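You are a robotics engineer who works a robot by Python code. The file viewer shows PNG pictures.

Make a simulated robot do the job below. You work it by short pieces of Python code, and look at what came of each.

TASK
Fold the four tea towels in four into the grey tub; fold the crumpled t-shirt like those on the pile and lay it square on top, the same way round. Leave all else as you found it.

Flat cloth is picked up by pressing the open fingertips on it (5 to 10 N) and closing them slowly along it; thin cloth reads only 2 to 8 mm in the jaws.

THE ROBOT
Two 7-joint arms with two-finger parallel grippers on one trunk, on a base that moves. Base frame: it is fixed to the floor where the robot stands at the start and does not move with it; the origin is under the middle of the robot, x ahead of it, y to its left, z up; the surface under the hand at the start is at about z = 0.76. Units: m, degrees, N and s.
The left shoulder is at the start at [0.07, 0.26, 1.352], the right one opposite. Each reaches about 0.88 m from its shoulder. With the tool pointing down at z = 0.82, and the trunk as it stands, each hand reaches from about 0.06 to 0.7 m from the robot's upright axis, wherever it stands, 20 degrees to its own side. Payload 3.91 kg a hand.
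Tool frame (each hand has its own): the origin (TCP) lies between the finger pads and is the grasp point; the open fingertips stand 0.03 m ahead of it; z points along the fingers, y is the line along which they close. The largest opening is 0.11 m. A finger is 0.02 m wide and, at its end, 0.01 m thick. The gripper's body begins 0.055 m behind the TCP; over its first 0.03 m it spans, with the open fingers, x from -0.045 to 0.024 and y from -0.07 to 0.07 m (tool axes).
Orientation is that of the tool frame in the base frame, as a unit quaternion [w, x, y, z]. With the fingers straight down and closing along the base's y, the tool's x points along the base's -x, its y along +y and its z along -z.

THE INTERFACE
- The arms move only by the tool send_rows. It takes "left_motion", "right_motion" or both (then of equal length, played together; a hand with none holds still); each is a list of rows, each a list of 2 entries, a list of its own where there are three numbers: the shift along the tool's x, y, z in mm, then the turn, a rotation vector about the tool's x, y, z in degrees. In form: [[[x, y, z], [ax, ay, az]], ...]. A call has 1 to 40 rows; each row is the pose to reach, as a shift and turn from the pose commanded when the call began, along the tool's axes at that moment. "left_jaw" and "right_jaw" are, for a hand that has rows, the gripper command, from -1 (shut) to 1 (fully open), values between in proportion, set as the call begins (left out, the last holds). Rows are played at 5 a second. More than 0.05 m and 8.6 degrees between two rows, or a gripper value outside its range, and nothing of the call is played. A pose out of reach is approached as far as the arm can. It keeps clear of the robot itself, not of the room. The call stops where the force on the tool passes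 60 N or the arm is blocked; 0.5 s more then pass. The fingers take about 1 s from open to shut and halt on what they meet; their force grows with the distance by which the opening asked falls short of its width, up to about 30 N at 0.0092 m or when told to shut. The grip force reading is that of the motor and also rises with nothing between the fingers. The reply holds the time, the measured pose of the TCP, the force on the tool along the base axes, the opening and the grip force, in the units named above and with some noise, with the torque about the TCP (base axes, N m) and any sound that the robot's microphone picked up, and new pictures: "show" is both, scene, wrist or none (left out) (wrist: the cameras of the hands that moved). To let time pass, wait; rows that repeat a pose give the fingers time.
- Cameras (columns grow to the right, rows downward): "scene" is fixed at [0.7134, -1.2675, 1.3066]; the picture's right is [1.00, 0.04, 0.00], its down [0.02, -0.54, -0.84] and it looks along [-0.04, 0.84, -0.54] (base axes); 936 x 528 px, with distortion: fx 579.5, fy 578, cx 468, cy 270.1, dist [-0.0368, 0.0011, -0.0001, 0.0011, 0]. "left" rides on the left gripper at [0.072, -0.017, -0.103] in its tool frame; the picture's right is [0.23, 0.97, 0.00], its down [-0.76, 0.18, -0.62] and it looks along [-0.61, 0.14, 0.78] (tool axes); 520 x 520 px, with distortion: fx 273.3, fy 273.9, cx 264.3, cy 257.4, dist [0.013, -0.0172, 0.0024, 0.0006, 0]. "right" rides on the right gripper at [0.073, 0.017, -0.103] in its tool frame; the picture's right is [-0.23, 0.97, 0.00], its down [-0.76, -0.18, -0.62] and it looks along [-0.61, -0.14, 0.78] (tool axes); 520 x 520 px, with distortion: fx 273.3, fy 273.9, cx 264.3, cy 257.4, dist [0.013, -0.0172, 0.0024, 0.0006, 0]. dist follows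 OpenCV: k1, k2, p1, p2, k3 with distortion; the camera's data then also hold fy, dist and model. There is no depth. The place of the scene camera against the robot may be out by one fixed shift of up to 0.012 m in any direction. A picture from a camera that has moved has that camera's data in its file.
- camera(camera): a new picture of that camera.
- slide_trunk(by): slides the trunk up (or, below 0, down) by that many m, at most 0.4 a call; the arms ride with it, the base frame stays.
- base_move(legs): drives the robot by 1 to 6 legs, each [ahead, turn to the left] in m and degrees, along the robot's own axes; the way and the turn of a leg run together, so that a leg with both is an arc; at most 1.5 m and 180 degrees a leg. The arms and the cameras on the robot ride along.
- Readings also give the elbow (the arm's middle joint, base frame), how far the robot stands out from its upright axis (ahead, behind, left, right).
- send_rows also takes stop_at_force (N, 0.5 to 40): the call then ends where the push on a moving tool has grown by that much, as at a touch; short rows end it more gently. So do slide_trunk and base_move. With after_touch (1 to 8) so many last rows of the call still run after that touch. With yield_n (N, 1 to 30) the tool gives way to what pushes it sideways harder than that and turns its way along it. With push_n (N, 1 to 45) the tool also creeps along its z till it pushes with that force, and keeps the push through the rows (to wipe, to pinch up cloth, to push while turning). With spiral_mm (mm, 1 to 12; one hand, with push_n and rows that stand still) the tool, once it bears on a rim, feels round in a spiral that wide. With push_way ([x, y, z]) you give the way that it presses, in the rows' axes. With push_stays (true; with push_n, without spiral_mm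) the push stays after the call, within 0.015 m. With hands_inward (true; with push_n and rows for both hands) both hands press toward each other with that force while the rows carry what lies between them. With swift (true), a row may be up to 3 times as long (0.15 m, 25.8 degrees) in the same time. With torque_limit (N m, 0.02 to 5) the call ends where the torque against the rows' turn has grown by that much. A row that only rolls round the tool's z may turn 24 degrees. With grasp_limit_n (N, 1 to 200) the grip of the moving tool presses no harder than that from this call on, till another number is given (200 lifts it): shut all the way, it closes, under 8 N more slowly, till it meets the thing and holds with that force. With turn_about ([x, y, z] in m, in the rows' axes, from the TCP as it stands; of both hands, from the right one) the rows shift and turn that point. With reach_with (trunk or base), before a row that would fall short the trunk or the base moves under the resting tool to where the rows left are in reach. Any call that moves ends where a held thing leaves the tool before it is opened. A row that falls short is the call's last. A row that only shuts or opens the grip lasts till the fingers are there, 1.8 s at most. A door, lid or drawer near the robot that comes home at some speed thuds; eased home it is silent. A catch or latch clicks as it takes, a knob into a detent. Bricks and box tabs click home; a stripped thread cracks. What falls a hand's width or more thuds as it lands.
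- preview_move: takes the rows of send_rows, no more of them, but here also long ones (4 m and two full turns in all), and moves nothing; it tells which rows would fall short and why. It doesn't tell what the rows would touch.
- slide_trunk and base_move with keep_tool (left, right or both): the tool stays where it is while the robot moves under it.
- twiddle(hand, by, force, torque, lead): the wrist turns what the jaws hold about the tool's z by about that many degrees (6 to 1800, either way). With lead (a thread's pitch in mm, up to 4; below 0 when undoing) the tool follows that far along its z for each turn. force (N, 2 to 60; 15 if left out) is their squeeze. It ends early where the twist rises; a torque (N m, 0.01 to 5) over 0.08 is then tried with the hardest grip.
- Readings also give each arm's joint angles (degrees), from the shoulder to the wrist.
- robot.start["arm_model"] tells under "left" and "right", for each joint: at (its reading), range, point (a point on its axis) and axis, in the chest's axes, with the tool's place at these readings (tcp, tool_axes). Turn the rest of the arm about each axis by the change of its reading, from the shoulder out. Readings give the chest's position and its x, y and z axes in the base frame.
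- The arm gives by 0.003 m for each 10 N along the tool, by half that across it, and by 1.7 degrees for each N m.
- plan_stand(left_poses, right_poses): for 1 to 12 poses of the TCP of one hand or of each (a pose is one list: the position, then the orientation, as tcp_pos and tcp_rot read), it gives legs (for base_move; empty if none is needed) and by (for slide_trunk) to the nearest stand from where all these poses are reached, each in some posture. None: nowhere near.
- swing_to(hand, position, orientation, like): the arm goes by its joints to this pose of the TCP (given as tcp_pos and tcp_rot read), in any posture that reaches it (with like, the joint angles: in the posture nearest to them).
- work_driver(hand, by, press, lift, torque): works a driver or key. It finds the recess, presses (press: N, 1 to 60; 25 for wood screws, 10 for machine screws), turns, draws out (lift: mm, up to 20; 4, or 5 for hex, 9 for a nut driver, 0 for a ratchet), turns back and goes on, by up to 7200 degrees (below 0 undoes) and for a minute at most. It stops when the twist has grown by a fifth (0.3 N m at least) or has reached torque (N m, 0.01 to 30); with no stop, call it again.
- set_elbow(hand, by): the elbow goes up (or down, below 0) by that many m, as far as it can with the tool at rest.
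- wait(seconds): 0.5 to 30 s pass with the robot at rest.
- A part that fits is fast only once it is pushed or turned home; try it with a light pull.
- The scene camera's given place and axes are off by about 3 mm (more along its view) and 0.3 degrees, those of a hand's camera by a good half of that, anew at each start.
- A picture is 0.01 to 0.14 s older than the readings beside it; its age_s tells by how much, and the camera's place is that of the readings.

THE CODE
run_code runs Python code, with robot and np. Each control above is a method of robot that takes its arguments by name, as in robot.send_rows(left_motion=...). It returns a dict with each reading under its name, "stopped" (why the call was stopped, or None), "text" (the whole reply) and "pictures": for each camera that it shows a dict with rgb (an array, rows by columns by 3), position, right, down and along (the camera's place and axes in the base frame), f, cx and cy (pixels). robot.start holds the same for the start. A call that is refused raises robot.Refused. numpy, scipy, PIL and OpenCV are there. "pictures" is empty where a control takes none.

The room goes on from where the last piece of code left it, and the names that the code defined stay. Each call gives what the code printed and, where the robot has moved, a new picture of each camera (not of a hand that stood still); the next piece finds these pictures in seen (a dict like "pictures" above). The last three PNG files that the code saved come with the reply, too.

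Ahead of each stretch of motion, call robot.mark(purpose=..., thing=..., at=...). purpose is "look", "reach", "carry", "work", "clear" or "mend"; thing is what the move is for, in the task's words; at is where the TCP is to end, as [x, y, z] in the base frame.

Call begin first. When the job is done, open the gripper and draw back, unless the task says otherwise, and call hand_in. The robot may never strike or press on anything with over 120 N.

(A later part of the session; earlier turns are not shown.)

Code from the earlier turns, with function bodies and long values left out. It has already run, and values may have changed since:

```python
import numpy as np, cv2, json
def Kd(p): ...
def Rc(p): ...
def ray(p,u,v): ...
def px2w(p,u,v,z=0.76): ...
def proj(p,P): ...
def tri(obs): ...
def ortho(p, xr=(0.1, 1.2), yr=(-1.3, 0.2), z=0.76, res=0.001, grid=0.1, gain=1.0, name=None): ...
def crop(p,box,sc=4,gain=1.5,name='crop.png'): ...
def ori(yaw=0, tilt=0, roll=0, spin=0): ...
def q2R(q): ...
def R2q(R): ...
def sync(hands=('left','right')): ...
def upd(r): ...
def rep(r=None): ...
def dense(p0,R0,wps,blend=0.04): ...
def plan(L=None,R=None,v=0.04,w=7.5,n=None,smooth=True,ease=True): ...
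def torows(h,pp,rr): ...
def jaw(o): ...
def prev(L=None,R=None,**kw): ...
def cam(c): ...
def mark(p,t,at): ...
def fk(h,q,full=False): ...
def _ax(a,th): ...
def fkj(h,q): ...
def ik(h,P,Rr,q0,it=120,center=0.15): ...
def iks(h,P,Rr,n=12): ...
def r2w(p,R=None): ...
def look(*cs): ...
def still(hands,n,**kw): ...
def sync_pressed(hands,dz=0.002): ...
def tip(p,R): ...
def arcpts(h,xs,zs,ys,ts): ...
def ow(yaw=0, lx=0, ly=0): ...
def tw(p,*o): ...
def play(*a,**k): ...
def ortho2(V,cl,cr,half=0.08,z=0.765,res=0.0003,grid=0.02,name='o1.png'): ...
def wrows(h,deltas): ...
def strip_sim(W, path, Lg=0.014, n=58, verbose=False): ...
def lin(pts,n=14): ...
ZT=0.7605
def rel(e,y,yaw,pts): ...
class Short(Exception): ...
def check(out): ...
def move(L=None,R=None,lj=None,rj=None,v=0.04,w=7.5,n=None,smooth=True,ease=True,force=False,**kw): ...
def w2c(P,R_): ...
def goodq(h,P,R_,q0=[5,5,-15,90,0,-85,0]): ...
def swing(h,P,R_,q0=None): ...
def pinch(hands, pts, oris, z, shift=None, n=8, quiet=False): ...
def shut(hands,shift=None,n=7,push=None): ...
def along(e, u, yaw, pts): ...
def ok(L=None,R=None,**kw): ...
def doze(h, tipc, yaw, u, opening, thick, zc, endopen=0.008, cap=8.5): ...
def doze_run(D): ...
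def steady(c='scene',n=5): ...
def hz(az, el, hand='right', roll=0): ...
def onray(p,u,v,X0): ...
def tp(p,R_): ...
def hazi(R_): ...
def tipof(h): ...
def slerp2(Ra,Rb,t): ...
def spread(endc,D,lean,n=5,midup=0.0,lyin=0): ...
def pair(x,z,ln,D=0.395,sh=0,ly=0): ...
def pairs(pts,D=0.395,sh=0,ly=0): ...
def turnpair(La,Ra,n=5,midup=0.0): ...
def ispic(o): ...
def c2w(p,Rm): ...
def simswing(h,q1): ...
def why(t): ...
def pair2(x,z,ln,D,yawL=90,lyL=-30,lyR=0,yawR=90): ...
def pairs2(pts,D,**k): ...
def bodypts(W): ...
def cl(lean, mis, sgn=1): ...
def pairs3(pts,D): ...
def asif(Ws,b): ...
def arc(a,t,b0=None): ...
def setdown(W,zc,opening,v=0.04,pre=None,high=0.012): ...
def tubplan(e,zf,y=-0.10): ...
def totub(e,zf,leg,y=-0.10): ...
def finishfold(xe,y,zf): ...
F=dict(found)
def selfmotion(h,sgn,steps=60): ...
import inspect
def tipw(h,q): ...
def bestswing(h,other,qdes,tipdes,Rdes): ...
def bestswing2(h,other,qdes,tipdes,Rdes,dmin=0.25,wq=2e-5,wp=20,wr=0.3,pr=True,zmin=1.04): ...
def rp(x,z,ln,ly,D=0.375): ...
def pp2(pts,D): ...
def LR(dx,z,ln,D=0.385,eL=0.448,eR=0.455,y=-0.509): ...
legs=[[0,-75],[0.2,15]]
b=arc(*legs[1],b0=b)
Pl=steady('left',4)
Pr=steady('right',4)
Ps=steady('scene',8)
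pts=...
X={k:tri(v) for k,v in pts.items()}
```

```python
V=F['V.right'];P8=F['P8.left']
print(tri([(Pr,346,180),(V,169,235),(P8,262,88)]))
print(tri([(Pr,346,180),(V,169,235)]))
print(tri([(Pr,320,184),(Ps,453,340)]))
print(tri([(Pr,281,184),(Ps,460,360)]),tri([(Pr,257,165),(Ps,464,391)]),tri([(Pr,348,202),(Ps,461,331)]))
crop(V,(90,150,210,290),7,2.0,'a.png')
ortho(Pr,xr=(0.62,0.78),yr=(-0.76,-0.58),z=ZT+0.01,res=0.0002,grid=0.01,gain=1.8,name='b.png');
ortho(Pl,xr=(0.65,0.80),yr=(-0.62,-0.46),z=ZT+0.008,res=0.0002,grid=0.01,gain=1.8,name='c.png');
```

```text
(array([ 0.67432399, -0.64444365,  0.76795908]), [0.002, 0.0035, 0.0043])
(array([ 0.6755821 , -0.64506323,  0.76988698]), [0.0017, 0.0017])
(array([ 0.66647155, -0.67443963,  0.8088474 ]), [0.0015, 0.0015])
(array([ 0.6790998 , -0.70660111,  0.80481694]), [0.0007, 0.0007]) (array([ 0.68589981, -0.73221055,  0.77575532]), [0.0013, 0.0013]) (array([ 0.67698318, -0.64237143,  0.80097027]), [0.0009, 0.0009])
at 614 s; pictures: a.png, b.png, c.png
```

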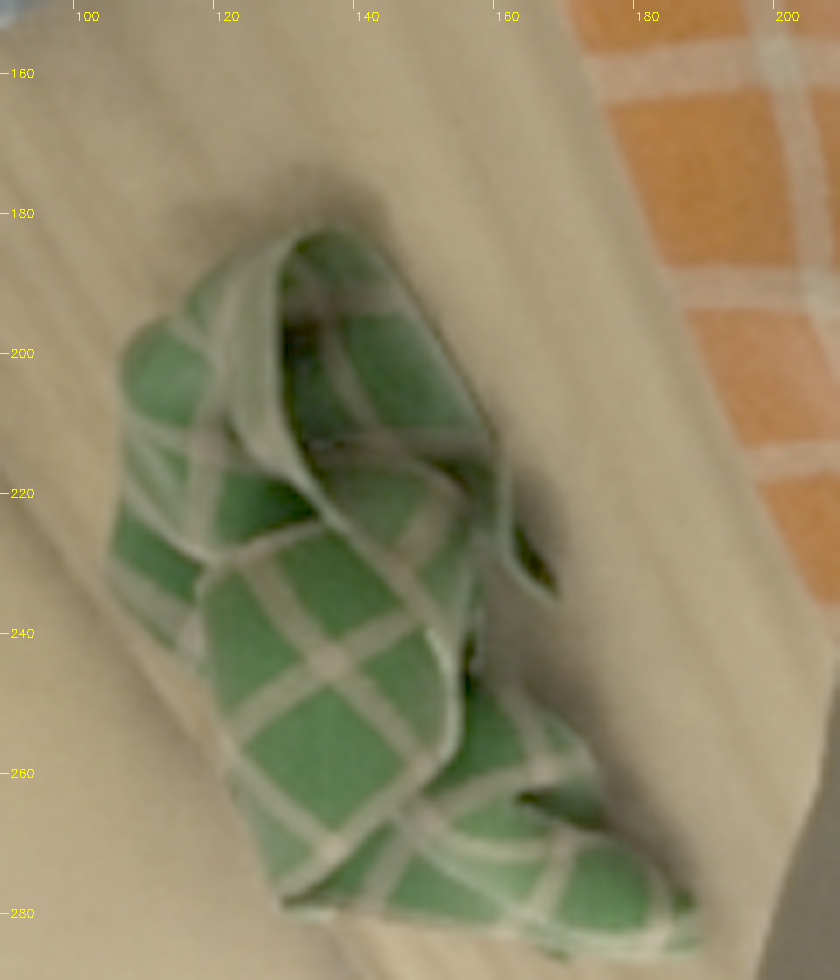

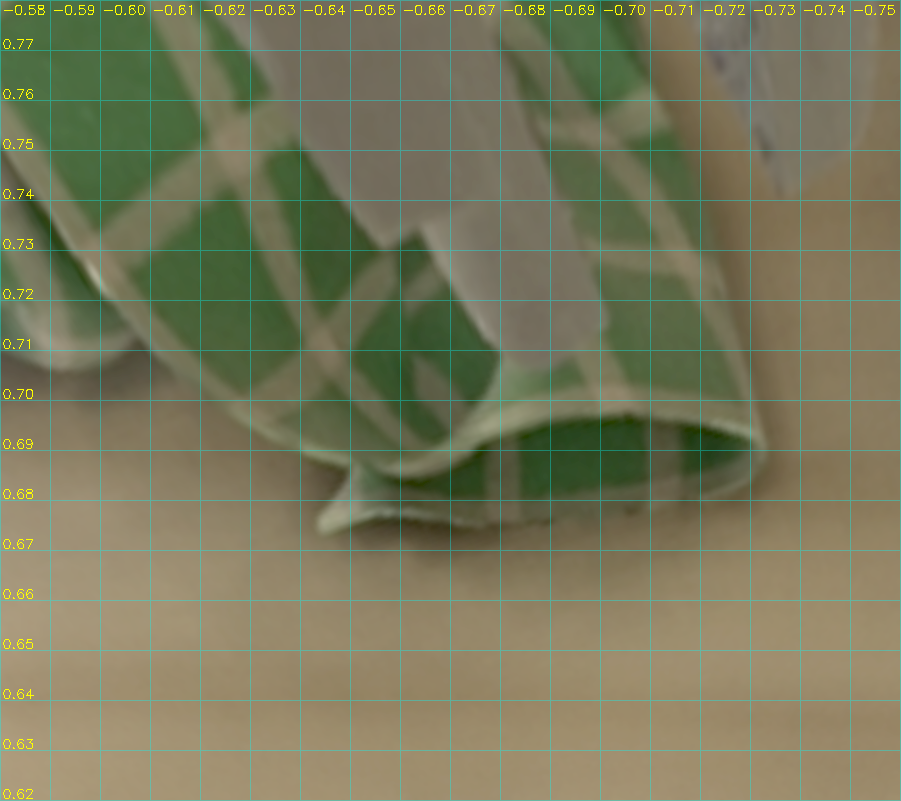

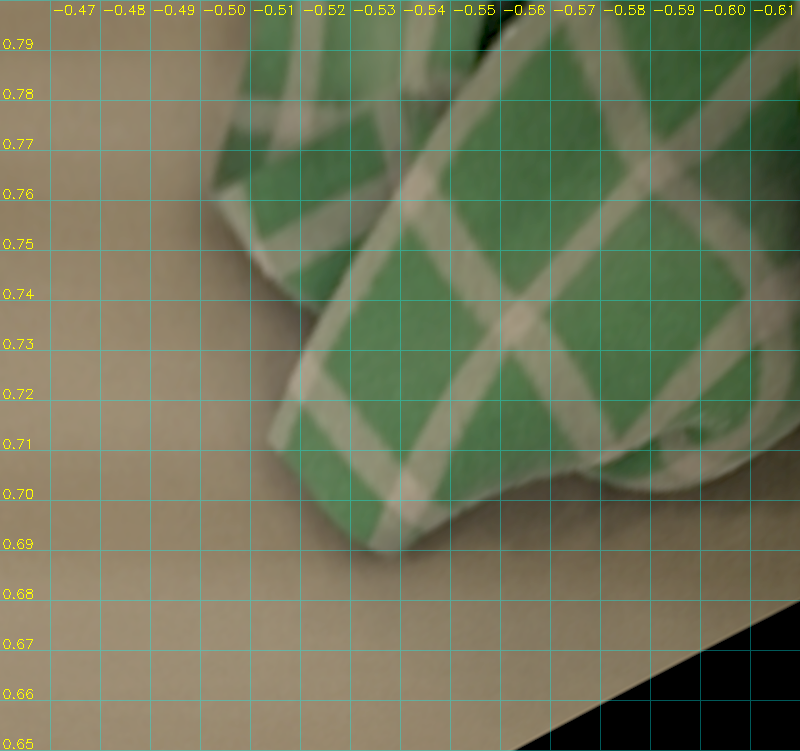

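```python
uD=np.array([-0.68,-0.73]);uD/=np.linalg.norm(uD);tD=np.array([0.73,-0.68])
Dc=np.array([0.713,-0.514]);opD=0.030
cD=Dc+tD*0.011+uD*(opD/2-0.004);print(cD)
Lw=[tw([0.70,-0.50,0.87],-10,8),tw([cD[0],cD[1],0.81],-43),tw([cD[0],cD[1],0.758],-43),tw([0.75,-0.49,0.87],-50,5),tw([0.78,-0.47,0.95],-60,20)]
print('L',why(ok(L=Lw)[1]))
for yw in (-90,-75,-60,-45):
    Rw=[tw([0.62,-0.69,0.86],yw/3,5),tw([0.63,-0.66,0.785],yw,0),tw([0.69,-0.66,0.78],yw),tw([0.69,-0.66,0.758],yw)]
    print(yw,why(ok(R=Rw)[1]),ik('right',*w2c(*Rw[-1]),[20,20,-20,70,-70,-45,150])[:3])
```

```text
[ 0.71353236 -0.52952894]
L every row is in reach
-90 every row is in reach (array([ 24.22387724,  -8.70514811, -22.98986432,  48.1844605 ,
        -6.80566575, -73.6567478 , 106.26857918]), np.float64(4.3139901375019273e-16), np.float64(14.294851889381114))
-75 every row is in reach (array([ 26.17192311,  -6.63084634, -25.81028905,  46.69045274,
       -18.84734087, -72.16845551, 104.33174829]), np.float64(7.861483278613078e-16), np.float64(16.36915365631584))
-60 every row is in reach (array([ 28.77922625,  -5.001073  , -29.55549639,  44.17141412,
       -29.04972656, -69.35305021, 101.18519222]), np.float64(8.976979076058422e-16), np.float64(17.998927003916336))
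-45 every row is in reach (array([ 31.45161977,  -3.91185793, -33.90649161,  41.4668614 ,
       -36.40255774, -65.83010869,  95.63474872]), np.float64(2.8990904010477225e-16), np.float64(19.08814207386756))
at 614 s; pictures: scene
```

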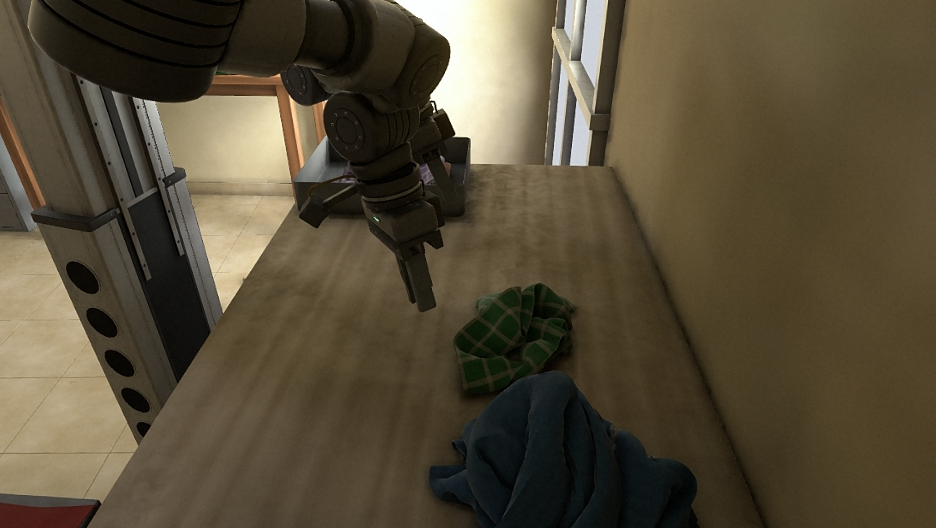

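```python
mark('reach','green tea towel',[cD[0],cD[1],0.788])
move(L=[tw([0.695,-0.50,0.86],-15,8),tw([cD[0],cD[1],0.81],-43,-1.5,-1.5)],lj=opD,v=0.04)
Pl2=steady('left',3)
ortho(Pl2,xr=(0.65,0.80),yr=(-0.62,-0.46),z=ZT+0.008,res=0.0002,grid=0.01,gain=1.8,name='a.png');
```

```text
t 616.5 stopped None base [0.2103, -0.4675, -14.7] chest z 1.422
  left [ 0.7133 -0.5286  0.8414] z [-0.02 -0.02 -1.  ] F [-0.4, 0.9, -0.6] open 0.0298 g 0.0 q [32.7, -1.4, -31.3, 52.0, -63.4, -70.8, 61.6] el [0.558, -0.314, 1.118]
  right [ 0.6298 -0.7159  0.9293] z [ 0.21 -0.09 -0.97] F [0.0, 0.3, 0.0] open 0.0179 g 0.1 q [64.8, 19.2, -101.0, 95.6, -70.6, -38.3, 119.1] el [0.509, -0.911, 1.26]
at 617 s; pictures: scene, left, a.png
```

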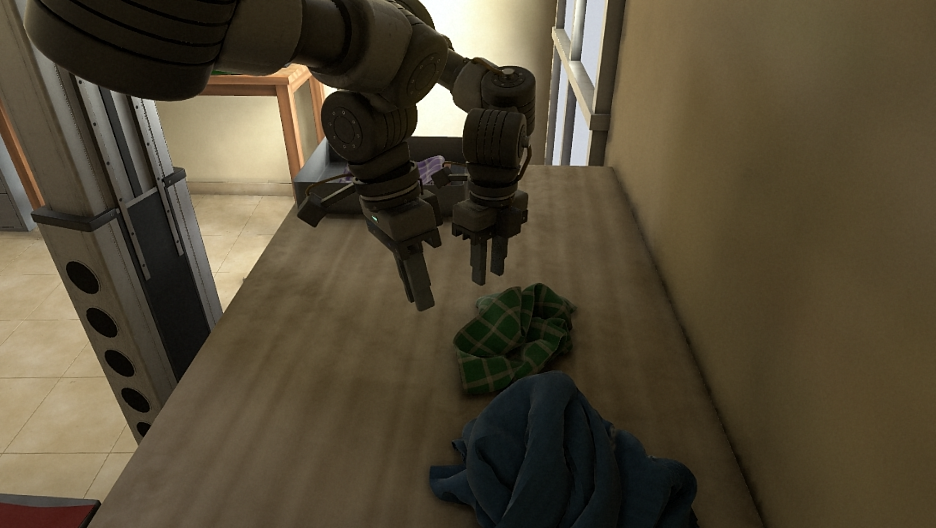

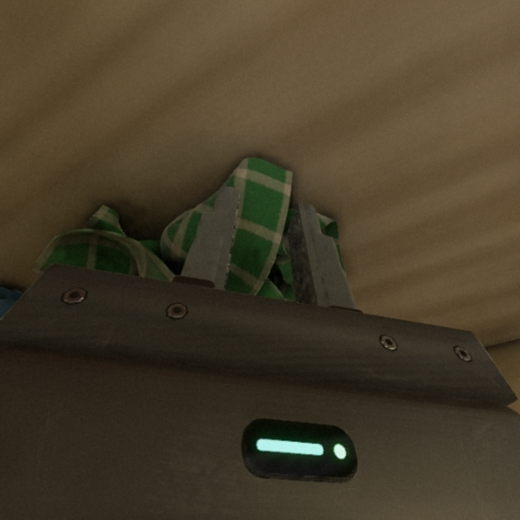

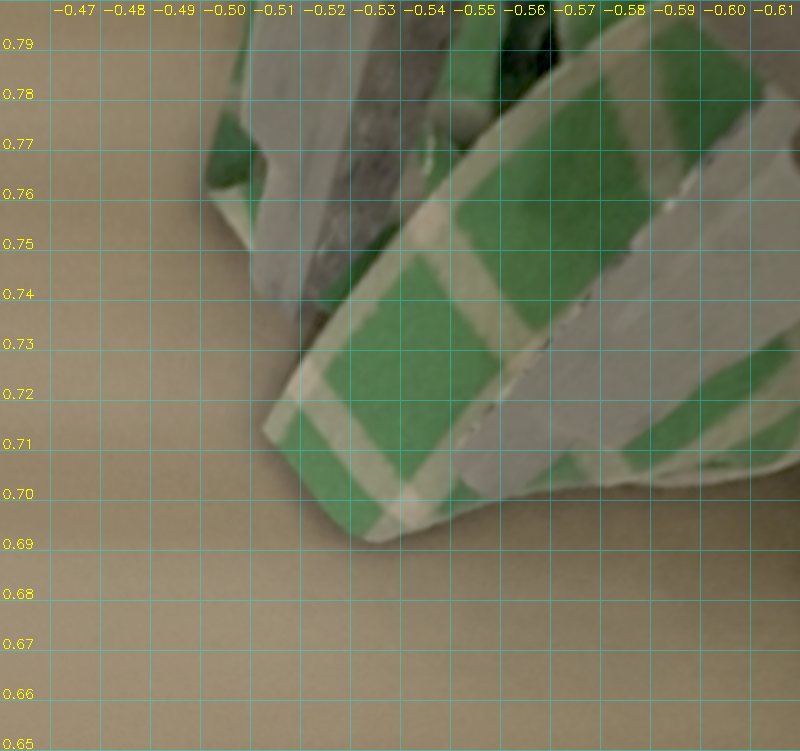

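```python
cD=np.array([0.713,-0.527])
o=setdown({'left':(cD,-43,uD,0.0022)},0.788,opD,v=0.025)
Pl2=steady('left',2);crop(Pl2,(170,110,370,290),5,2.0,'a.png');
```

```text
down left z 0.7919 Fz 8.0 centre of pressure toward inner finger -0.013 lean 2.7
at 619 s; pictures: scene, left, a.png
```

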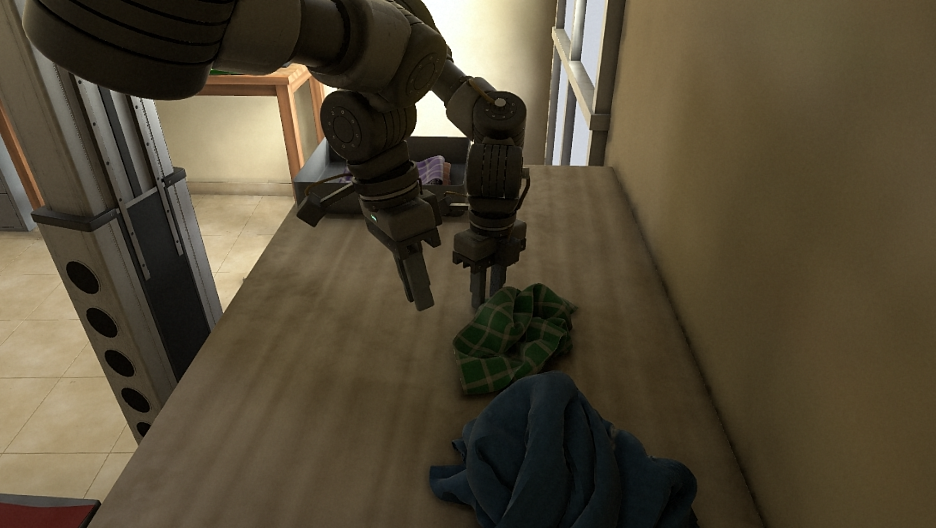

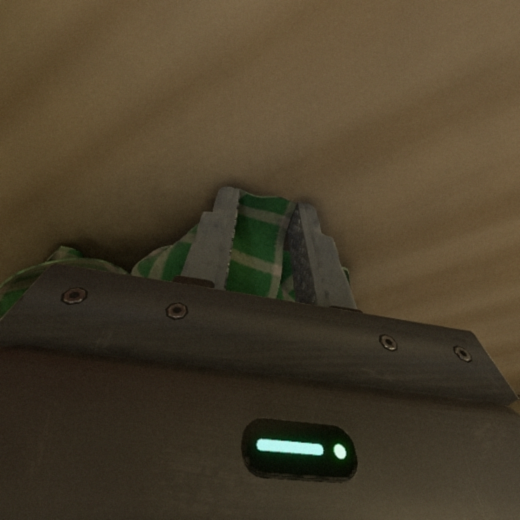

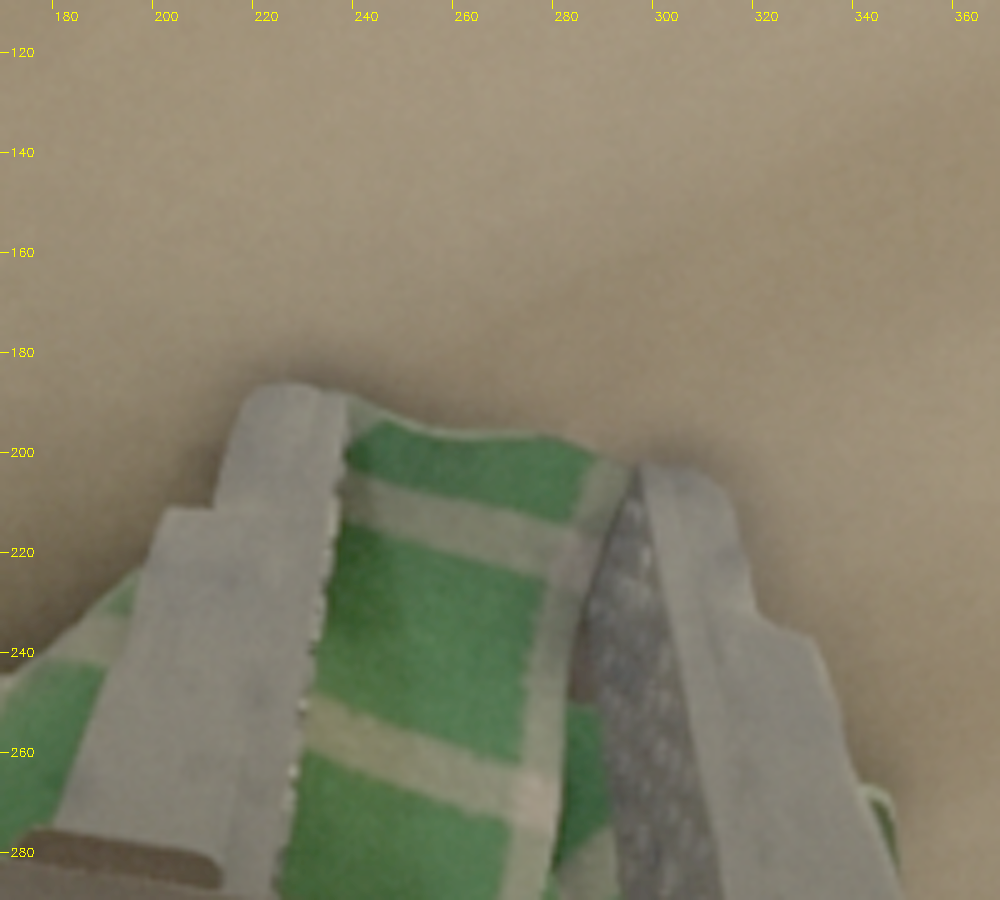

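```python
mark('work','green tea towel',[cD[0],cD[1],0.788])
doze_run({'left':doze('left',cD,-43,uD,opD,0.0018,0.7885,endopen=0.005)})
a=tipof('left')
mark('carry','green tea towel',[0.76,-0.48,0.96])
move(L=[tw([a[0]+0.002,a[1]+0.002,0.80],-43,-2,-4),tw([0.73,-0.51,0.87],-50,6),tw([0.77,-0.485,0.935],-60,20)],lj=0,grasp_limit_n=200,v=0.025)
Ps=steady('scene',3);crop(Ps,(420,130,620,410),3,1.8,'a.png');Pr=steady('right',3);crop(Pr,(240,140,440,300),5,2.0,'b.png');
```

```text
shut {'left': (0.0029, 29.9, 7.3)}
t 623.7 stopped None base [0.2104, -0.4675, -14.7] chest z 1.4223
  left [ 0.7576 -0.4844  0.9644] z [ 0.34 -0.   -0.94] F [-0.2, 0.1, -0.6] open 0.0023 g 30.0 q [23.1, -4.7, -9.7, 86.3, -79.9, -98.9, 43.8] el [0.507, -0.312, 1.088]
  right [ 0.6298 -0.7157  0.9294] z [ 0.21 -0.09 -0.97] F [-0.2, 0.1, 0.2] open 0.0179 g 0.1 q [64.8, 19.2, -101.0, 95.5, -70.5, -38.3, 119.0] el [0.509, -0.911, 1.261]
at 624 s; pictures: scene, left, a.png, b.png
```

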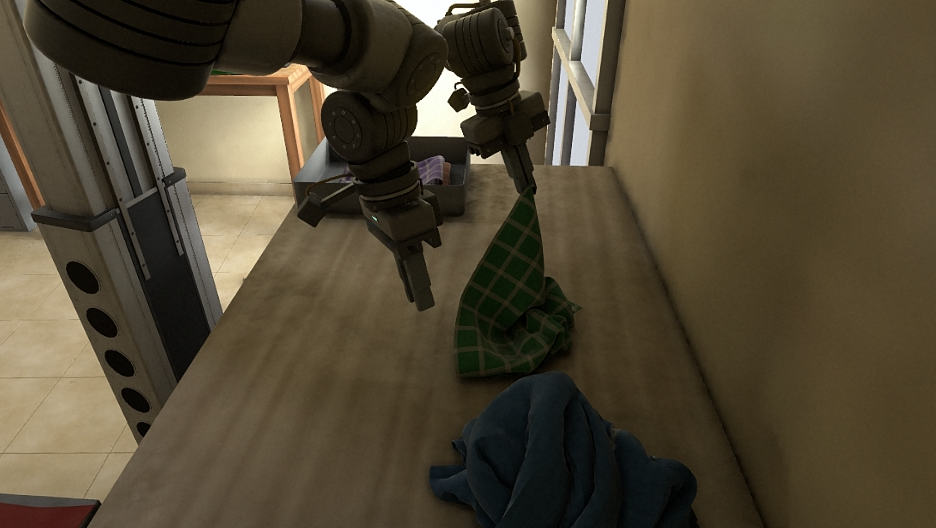

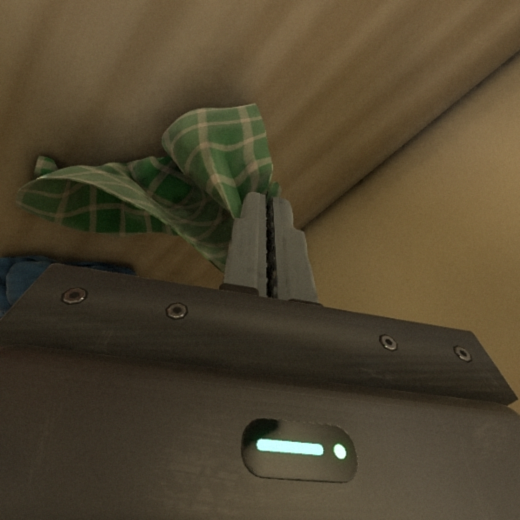

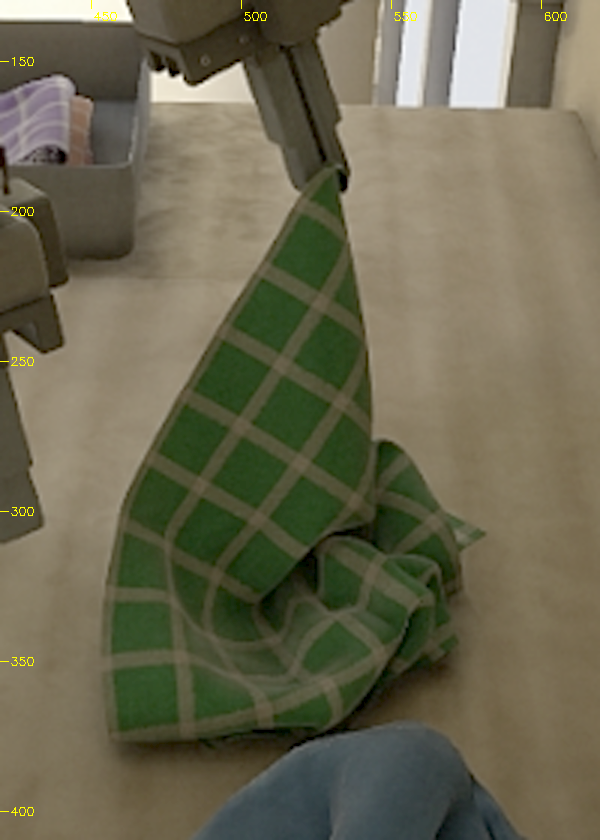

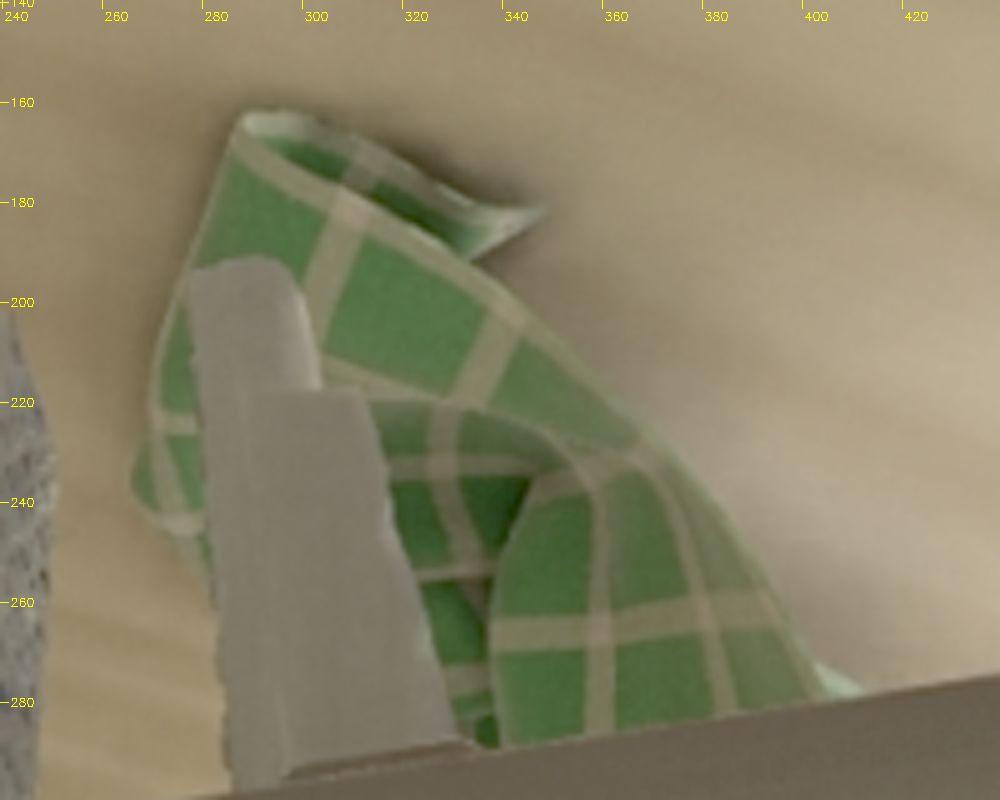

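```python
Lw=[tw([0.83,-0.51,0.95],-60,28),tw([0.875,-0.53,0.96],-60,35)]
Rw=[tw([0.645,-0.69,0.865],-25,6),tw([0.665,-0.662,0.82],-85,2)]
print(why(ok(L=Lw,R=Rw+[tw([0.69,-0.66,0.758],-85)])[1]))
mark('reach','green tea towel',[0.69,-0.66,0.788])
move(L=Lw,R=Rw,rj=0.032,v=0.04)
Pr=steady('right',3);Ps=steady('scene',3)
ortho(Pr,xr=(0.62,0.78),yr=(-0.76,-0.58),z=ZT+0.006,res=0.0002,grid=0.01,gain=1.8,name='b.png');crop(Ps,(400,230,620,410),4,1.8,'a.png');
```

```text
every row is in reach
t 628.0 stopped None base [0.2104, -0.4675, -14.7] chest z 1.4224
  left [ 0.856  -0.5298  0.9859] z [ 0.57  0.   -0.82] F [0.0, 0.0, -0.2] open 0.0023 g 30.2 q [45.1, 10.0, -54.8, 74.3, -43.8, -75.8, 47.6] el [0.626, -0.263, 1.169]
  right [ 0.6624 -0.6621  0.851 ] z [ 0.03 -0.   -1.  ] F [-0.1, 0.3, 0.5] open 0.0317 g 0.0 q [31.3, 1.5, -35.2, 59.9, -71.7, -71.2, 172.2] el [0.427, -0.783, 1.112]
at 628 s; pictures: scene, right, left, b.png, a.png
```

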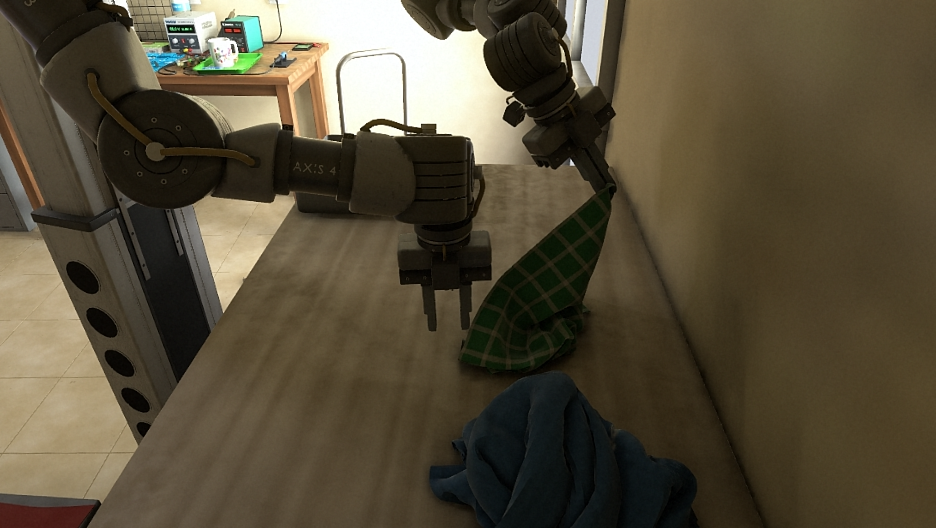

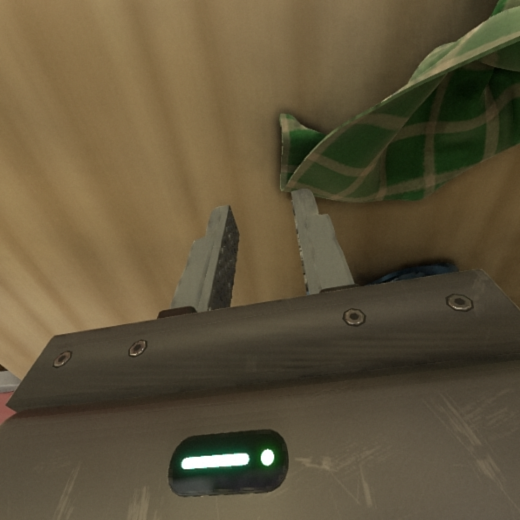

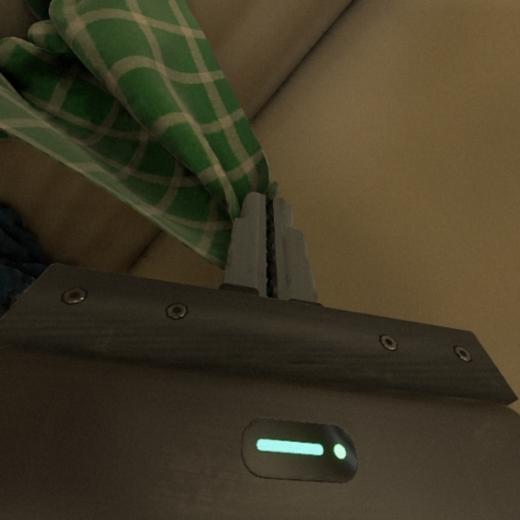

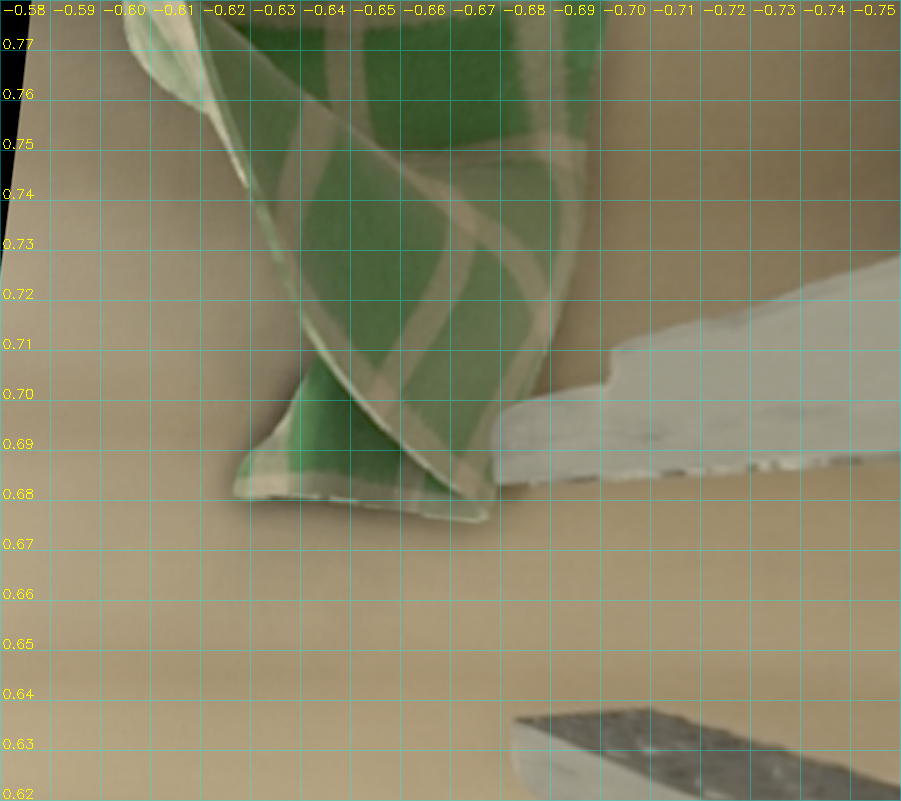

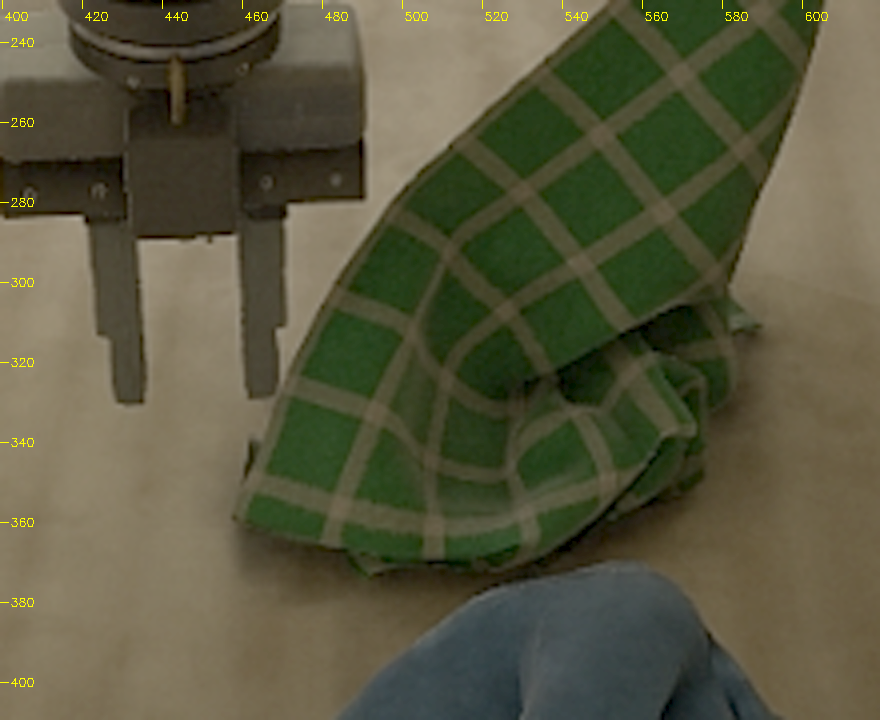

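```python
uA=np.array([0.996,0.087]);opA=0.027;cA=np.array([0.6885,-0.6405])
pre=[tw([0.662,-0.64,0.792],-85,2),tw([0.675,-0.638,0.779],-85,2.5)]
o=setdown({'right':(cA,-85,uA,0.0018)},0.7885,opA,v=0.02,pre={'right':pre},high=0.011)
Pr=steady('right',3);crop(Pr,(170,110,370,290),5,2.0,'a.png');Ps=steady('scene',3);crop(Ps,(400,230,620,410),4,1.8,'b.png');
```

```text
down right z 0.7915 Fz 6.1 centre of pressure toward inner finger 0.006 lean 2.8
at 631 s; pictures: scene, right, a.png, b.png
```

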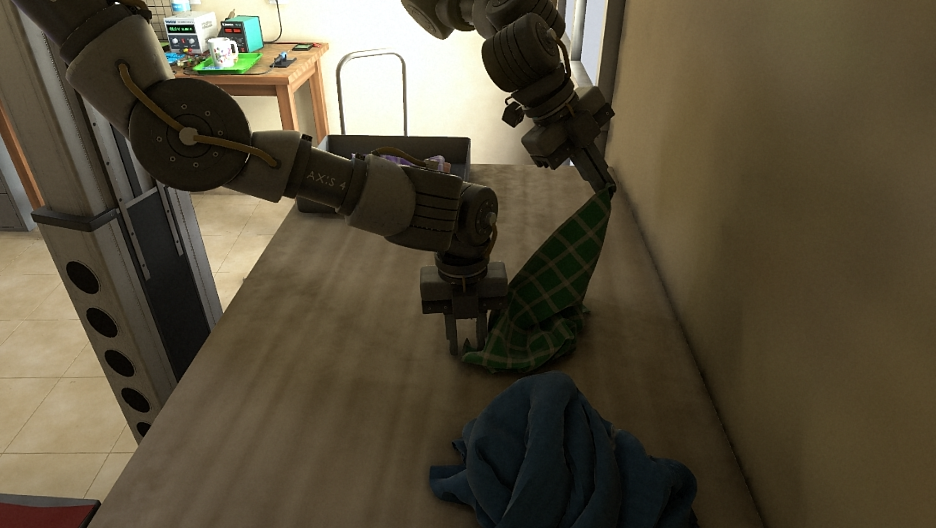

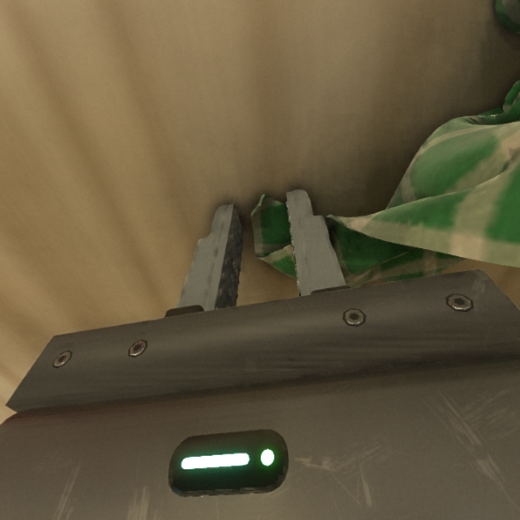

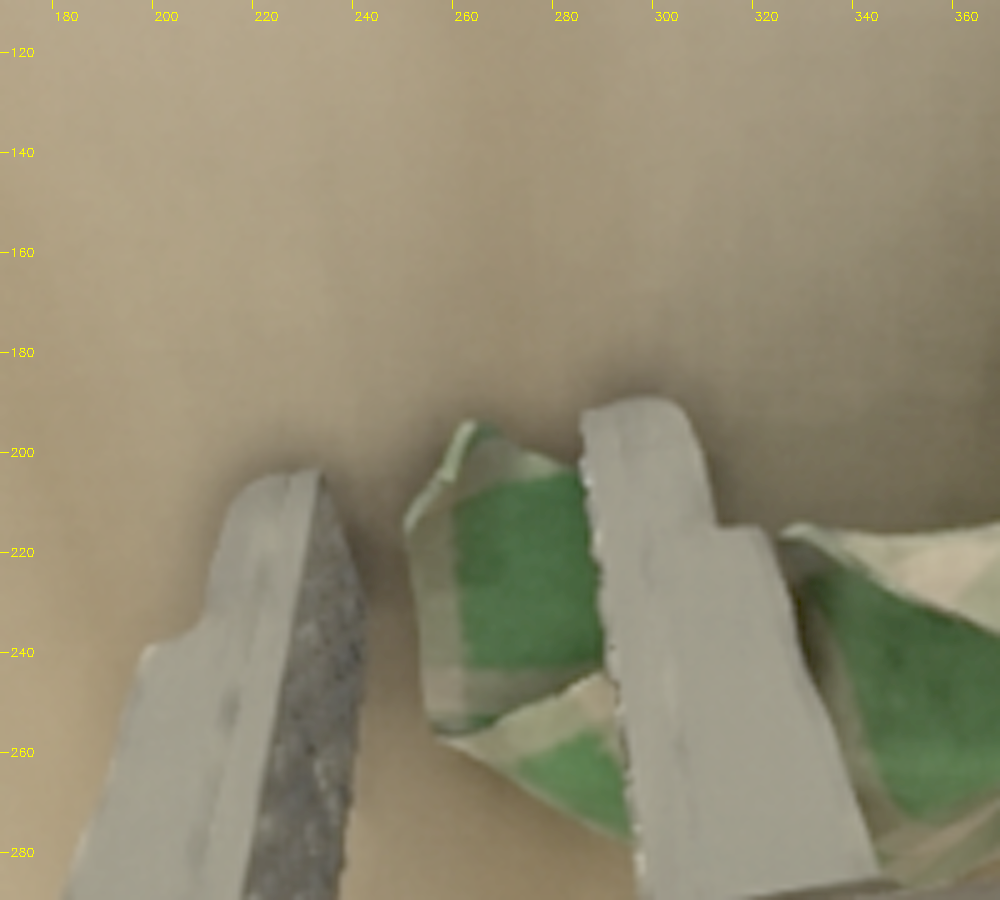

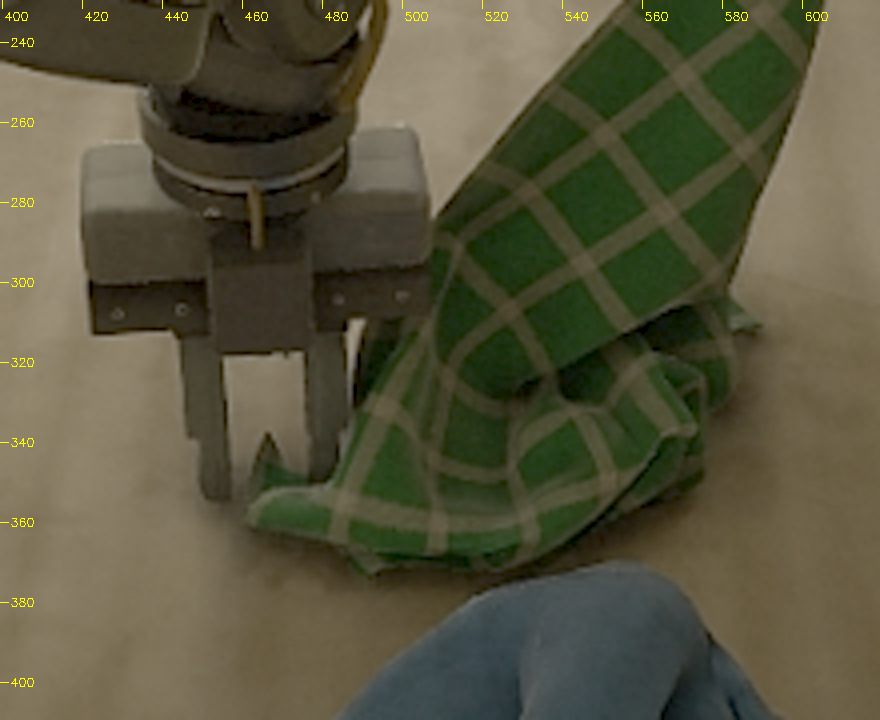

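```python
mark('work','green tea towel',[cA[0]+0.01,cA[1],0.788])
doze_run({'right':doze('right',cA,-85,uA,opA,0.0022,0.7888,endopen=0.005)})
b=tipof('right')
mark('carry','green tea towel',[0.66,-0.72,0.93])
move(R=[tw([b[0]-0.008,b[1],0.785],-85,4),tw([0.665,-0.68,0.84],-55,6),tw([0.655,-0.725,0.90],-10,10)],L=[tw([0.86,-0.52,0.965],-62,34),tw([0.82,-0.49,0.975],-68,32),tw([0.78,-0.46,0.99],-75,30)],rj=0,grasp_limit_n=200,v=0.025)
Ps=steady('scene',3);crop(Ps,(380,100,640,410),3,1.8,'a.png')
```

```text
shut {'right': (0.0021, 29.8, 5.9)}
t 636.6 stopped None base [0.2104, -0.4675, -14.7] chest z 1.4221
  left [ 0.7629 -0.4599  1.0171] z [ 0.5   0.   -0.87] F [0.2, 0.1, -0.3] open 0.0023 g 29.6 q [18.8, -1.2, -12.1, 102.9, -67.1, -101.5, 16.6] el [0.488, -0.284, 1.074]
  right [ 0.6482 -0.725   0.9308] z [ 0.17 -0.   -0.98] F [0.1, 0.4, 0.3] open 0.0019 g 29.8 q [11.3, -8.8, 0.4, 94.6, -46.2, -98.8, 41.0] el [0.328, -0.706, 1.061]
at 637 s; pictures: scene, right, left, a.png
```

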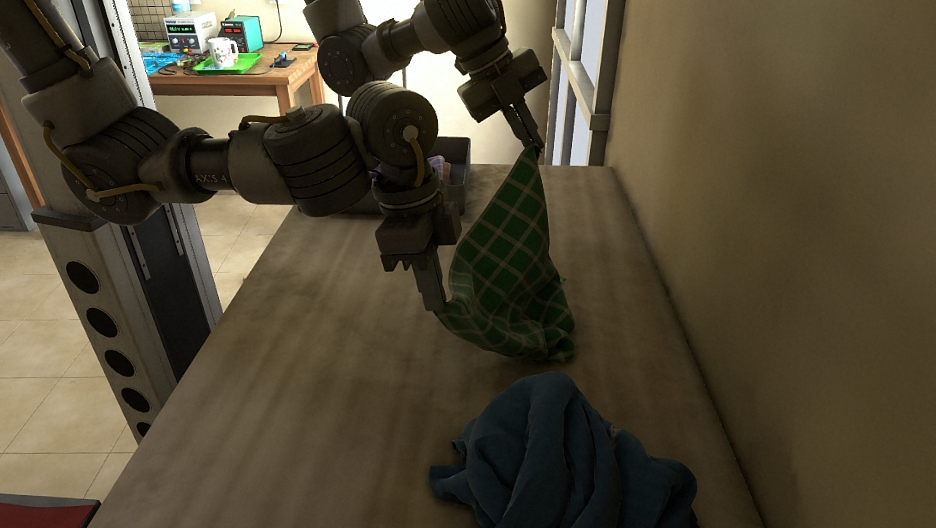

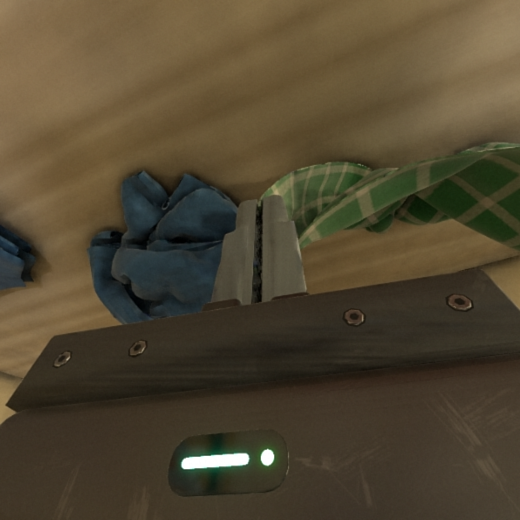

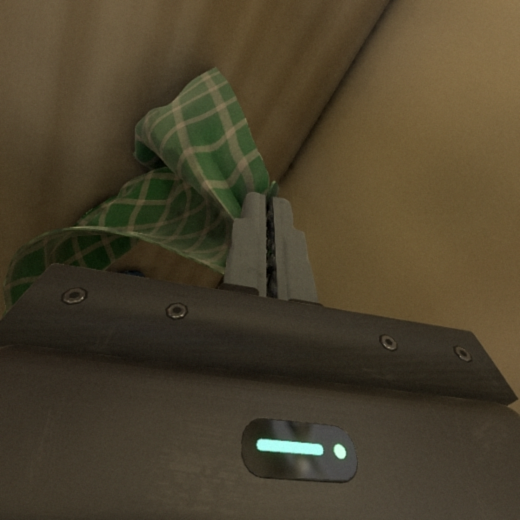

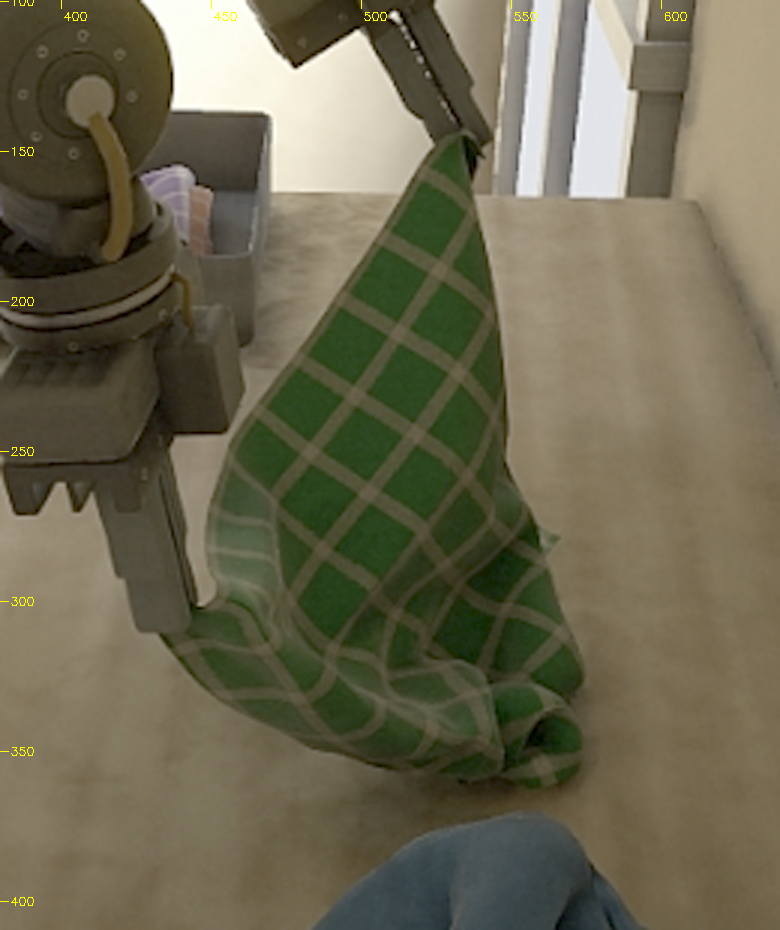

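```python
leg=(-0.19,14.7);b=arc(*leg);print(b)
yc=-0.505;e=0.45
full=[(0.44,1.03,60,4,4),(0.48,0.995,52,4,4),(0.55,0.945,40,4,4),(0.61,0.89,28,4,4),(0.625,0.872,25,4,4),(e+0.125,ZT+0.098,32,4,4),(e+0.085,ZT+0.078,40,4,4),(e+0.055,ZT+0.05,45,4,4),(e+0.022,ZT+0.015,48,4,4)]
Lf,Rf=pp2(full,0.39)
for x,z,ln in [(0.50,1.10,62),(0.53,1.10,55),(0.47,1.09,66)]:
    La,Ra=pp2([(x,z,ln,4,4)],0.37)
    Lw,Rw=turnpair(asif(La,b)[0],asif(Ra,b)[0],n=4)
    print((x,z,ln),why(ok(L=Lw+asif(Lf,b),R=Rw+asif(Rf,b))[1]))
print([ (w[0]).round(2) for w in Rw])
```

```text
[np.float64(0.0224776016259485), np.float64(-0.44325988246360526), 0.0]
(0.5, 1.1, 62) right hand would fall short: row 19, 20, 21, 22, 23, 24, 25, 26, 27, 28, 29 (row 19: joint 3, 5 at its end (1 is at the shoulder)
(0.53, 1.1, 55) every row is in reach
(0.47, 1.09, 66) right hand would fall short: row 18, 19, 20, 21, 22, 23, 24, 25, 26, 27, 28 (row 18: joint 3, 5 at its end (1 is at the shoulder)
[array([ 0.63, -0.74,  0.97]), array([ 0.6 , -0.76,  1.02]), array([ 0.58, -0.78,  1.06]), array([ 0.55, -0.81,  1.1 ])]
at 637 s; pictures: scene
```

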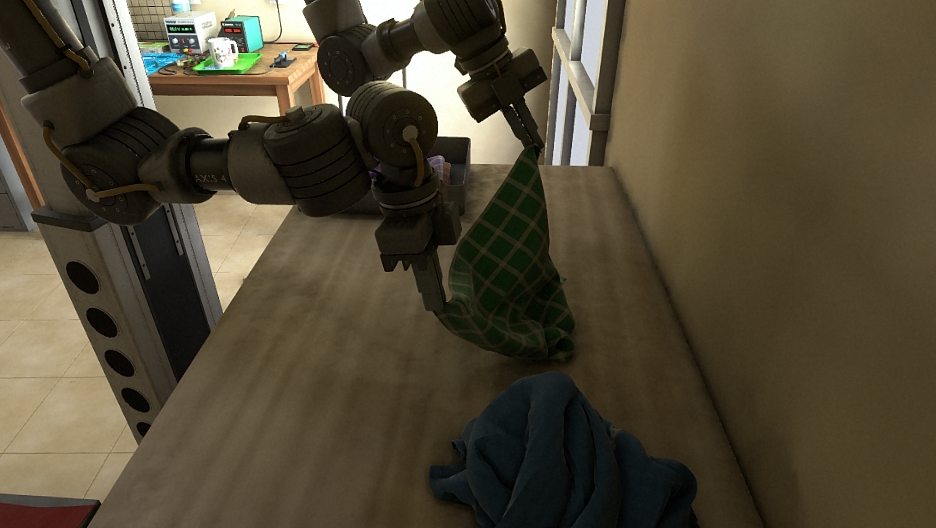

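```python
La,Ra=pp2([(0.53,1.10,55,4,4)],0.37)
Lw,Rw=turnpair(asif(La,b)[0],asif(Ra,b)[0],n=4)
mark('carry','green tea towel',Ra[0][0])
move(L=Lw,R=Rw,v=0.035)
r=upd(robot.base_move(legs=[list(leg)]));sync();print(r['stopped'],r['robot x, y, heading'],tipof('left'),tipof('right'),r['left_contact_force'],r['right_contact_force'])
Ps=steady('scene',3);crop(Ps,(200,0,560,400),2,1.8,'a.png')
```

```text
t 641.1 stopped None base [0.2103, -0.4675, -14.7] chest z 1.4228
  left [ 0.7069 -0.469   1.1177] z [ 0.78 -0.26 -0.57] F [1.0, -0.2, 0.1] open 0.0023 g 30.0 q [19.3, 14.4, -31.2, 131.3, -68.1, -95.2, 12.9] el [0.508, -0.194, 1.082]
  right [ 0.612  -0.83    1.1185] z [ 0.81 -0.15 -0.57] F [0.1, 0.4, -0.4] open 0.0019 g 29.6 q [9.6, 41.3, -31.8, 136.3, -12.2, -75.3, -26.2] el [0.226, -0.984, 1.136]
None [0.0249, -0.4426, -0.0] [ 0.52873369 -0.31945565  1.10051404] [ 0.52833148 -0.68916925  1.10031829] [1.0, 0.1, 0.5] [0.1, 0.6, -0.6]
at 644 s; pictures: scene, right, left, a.png
```

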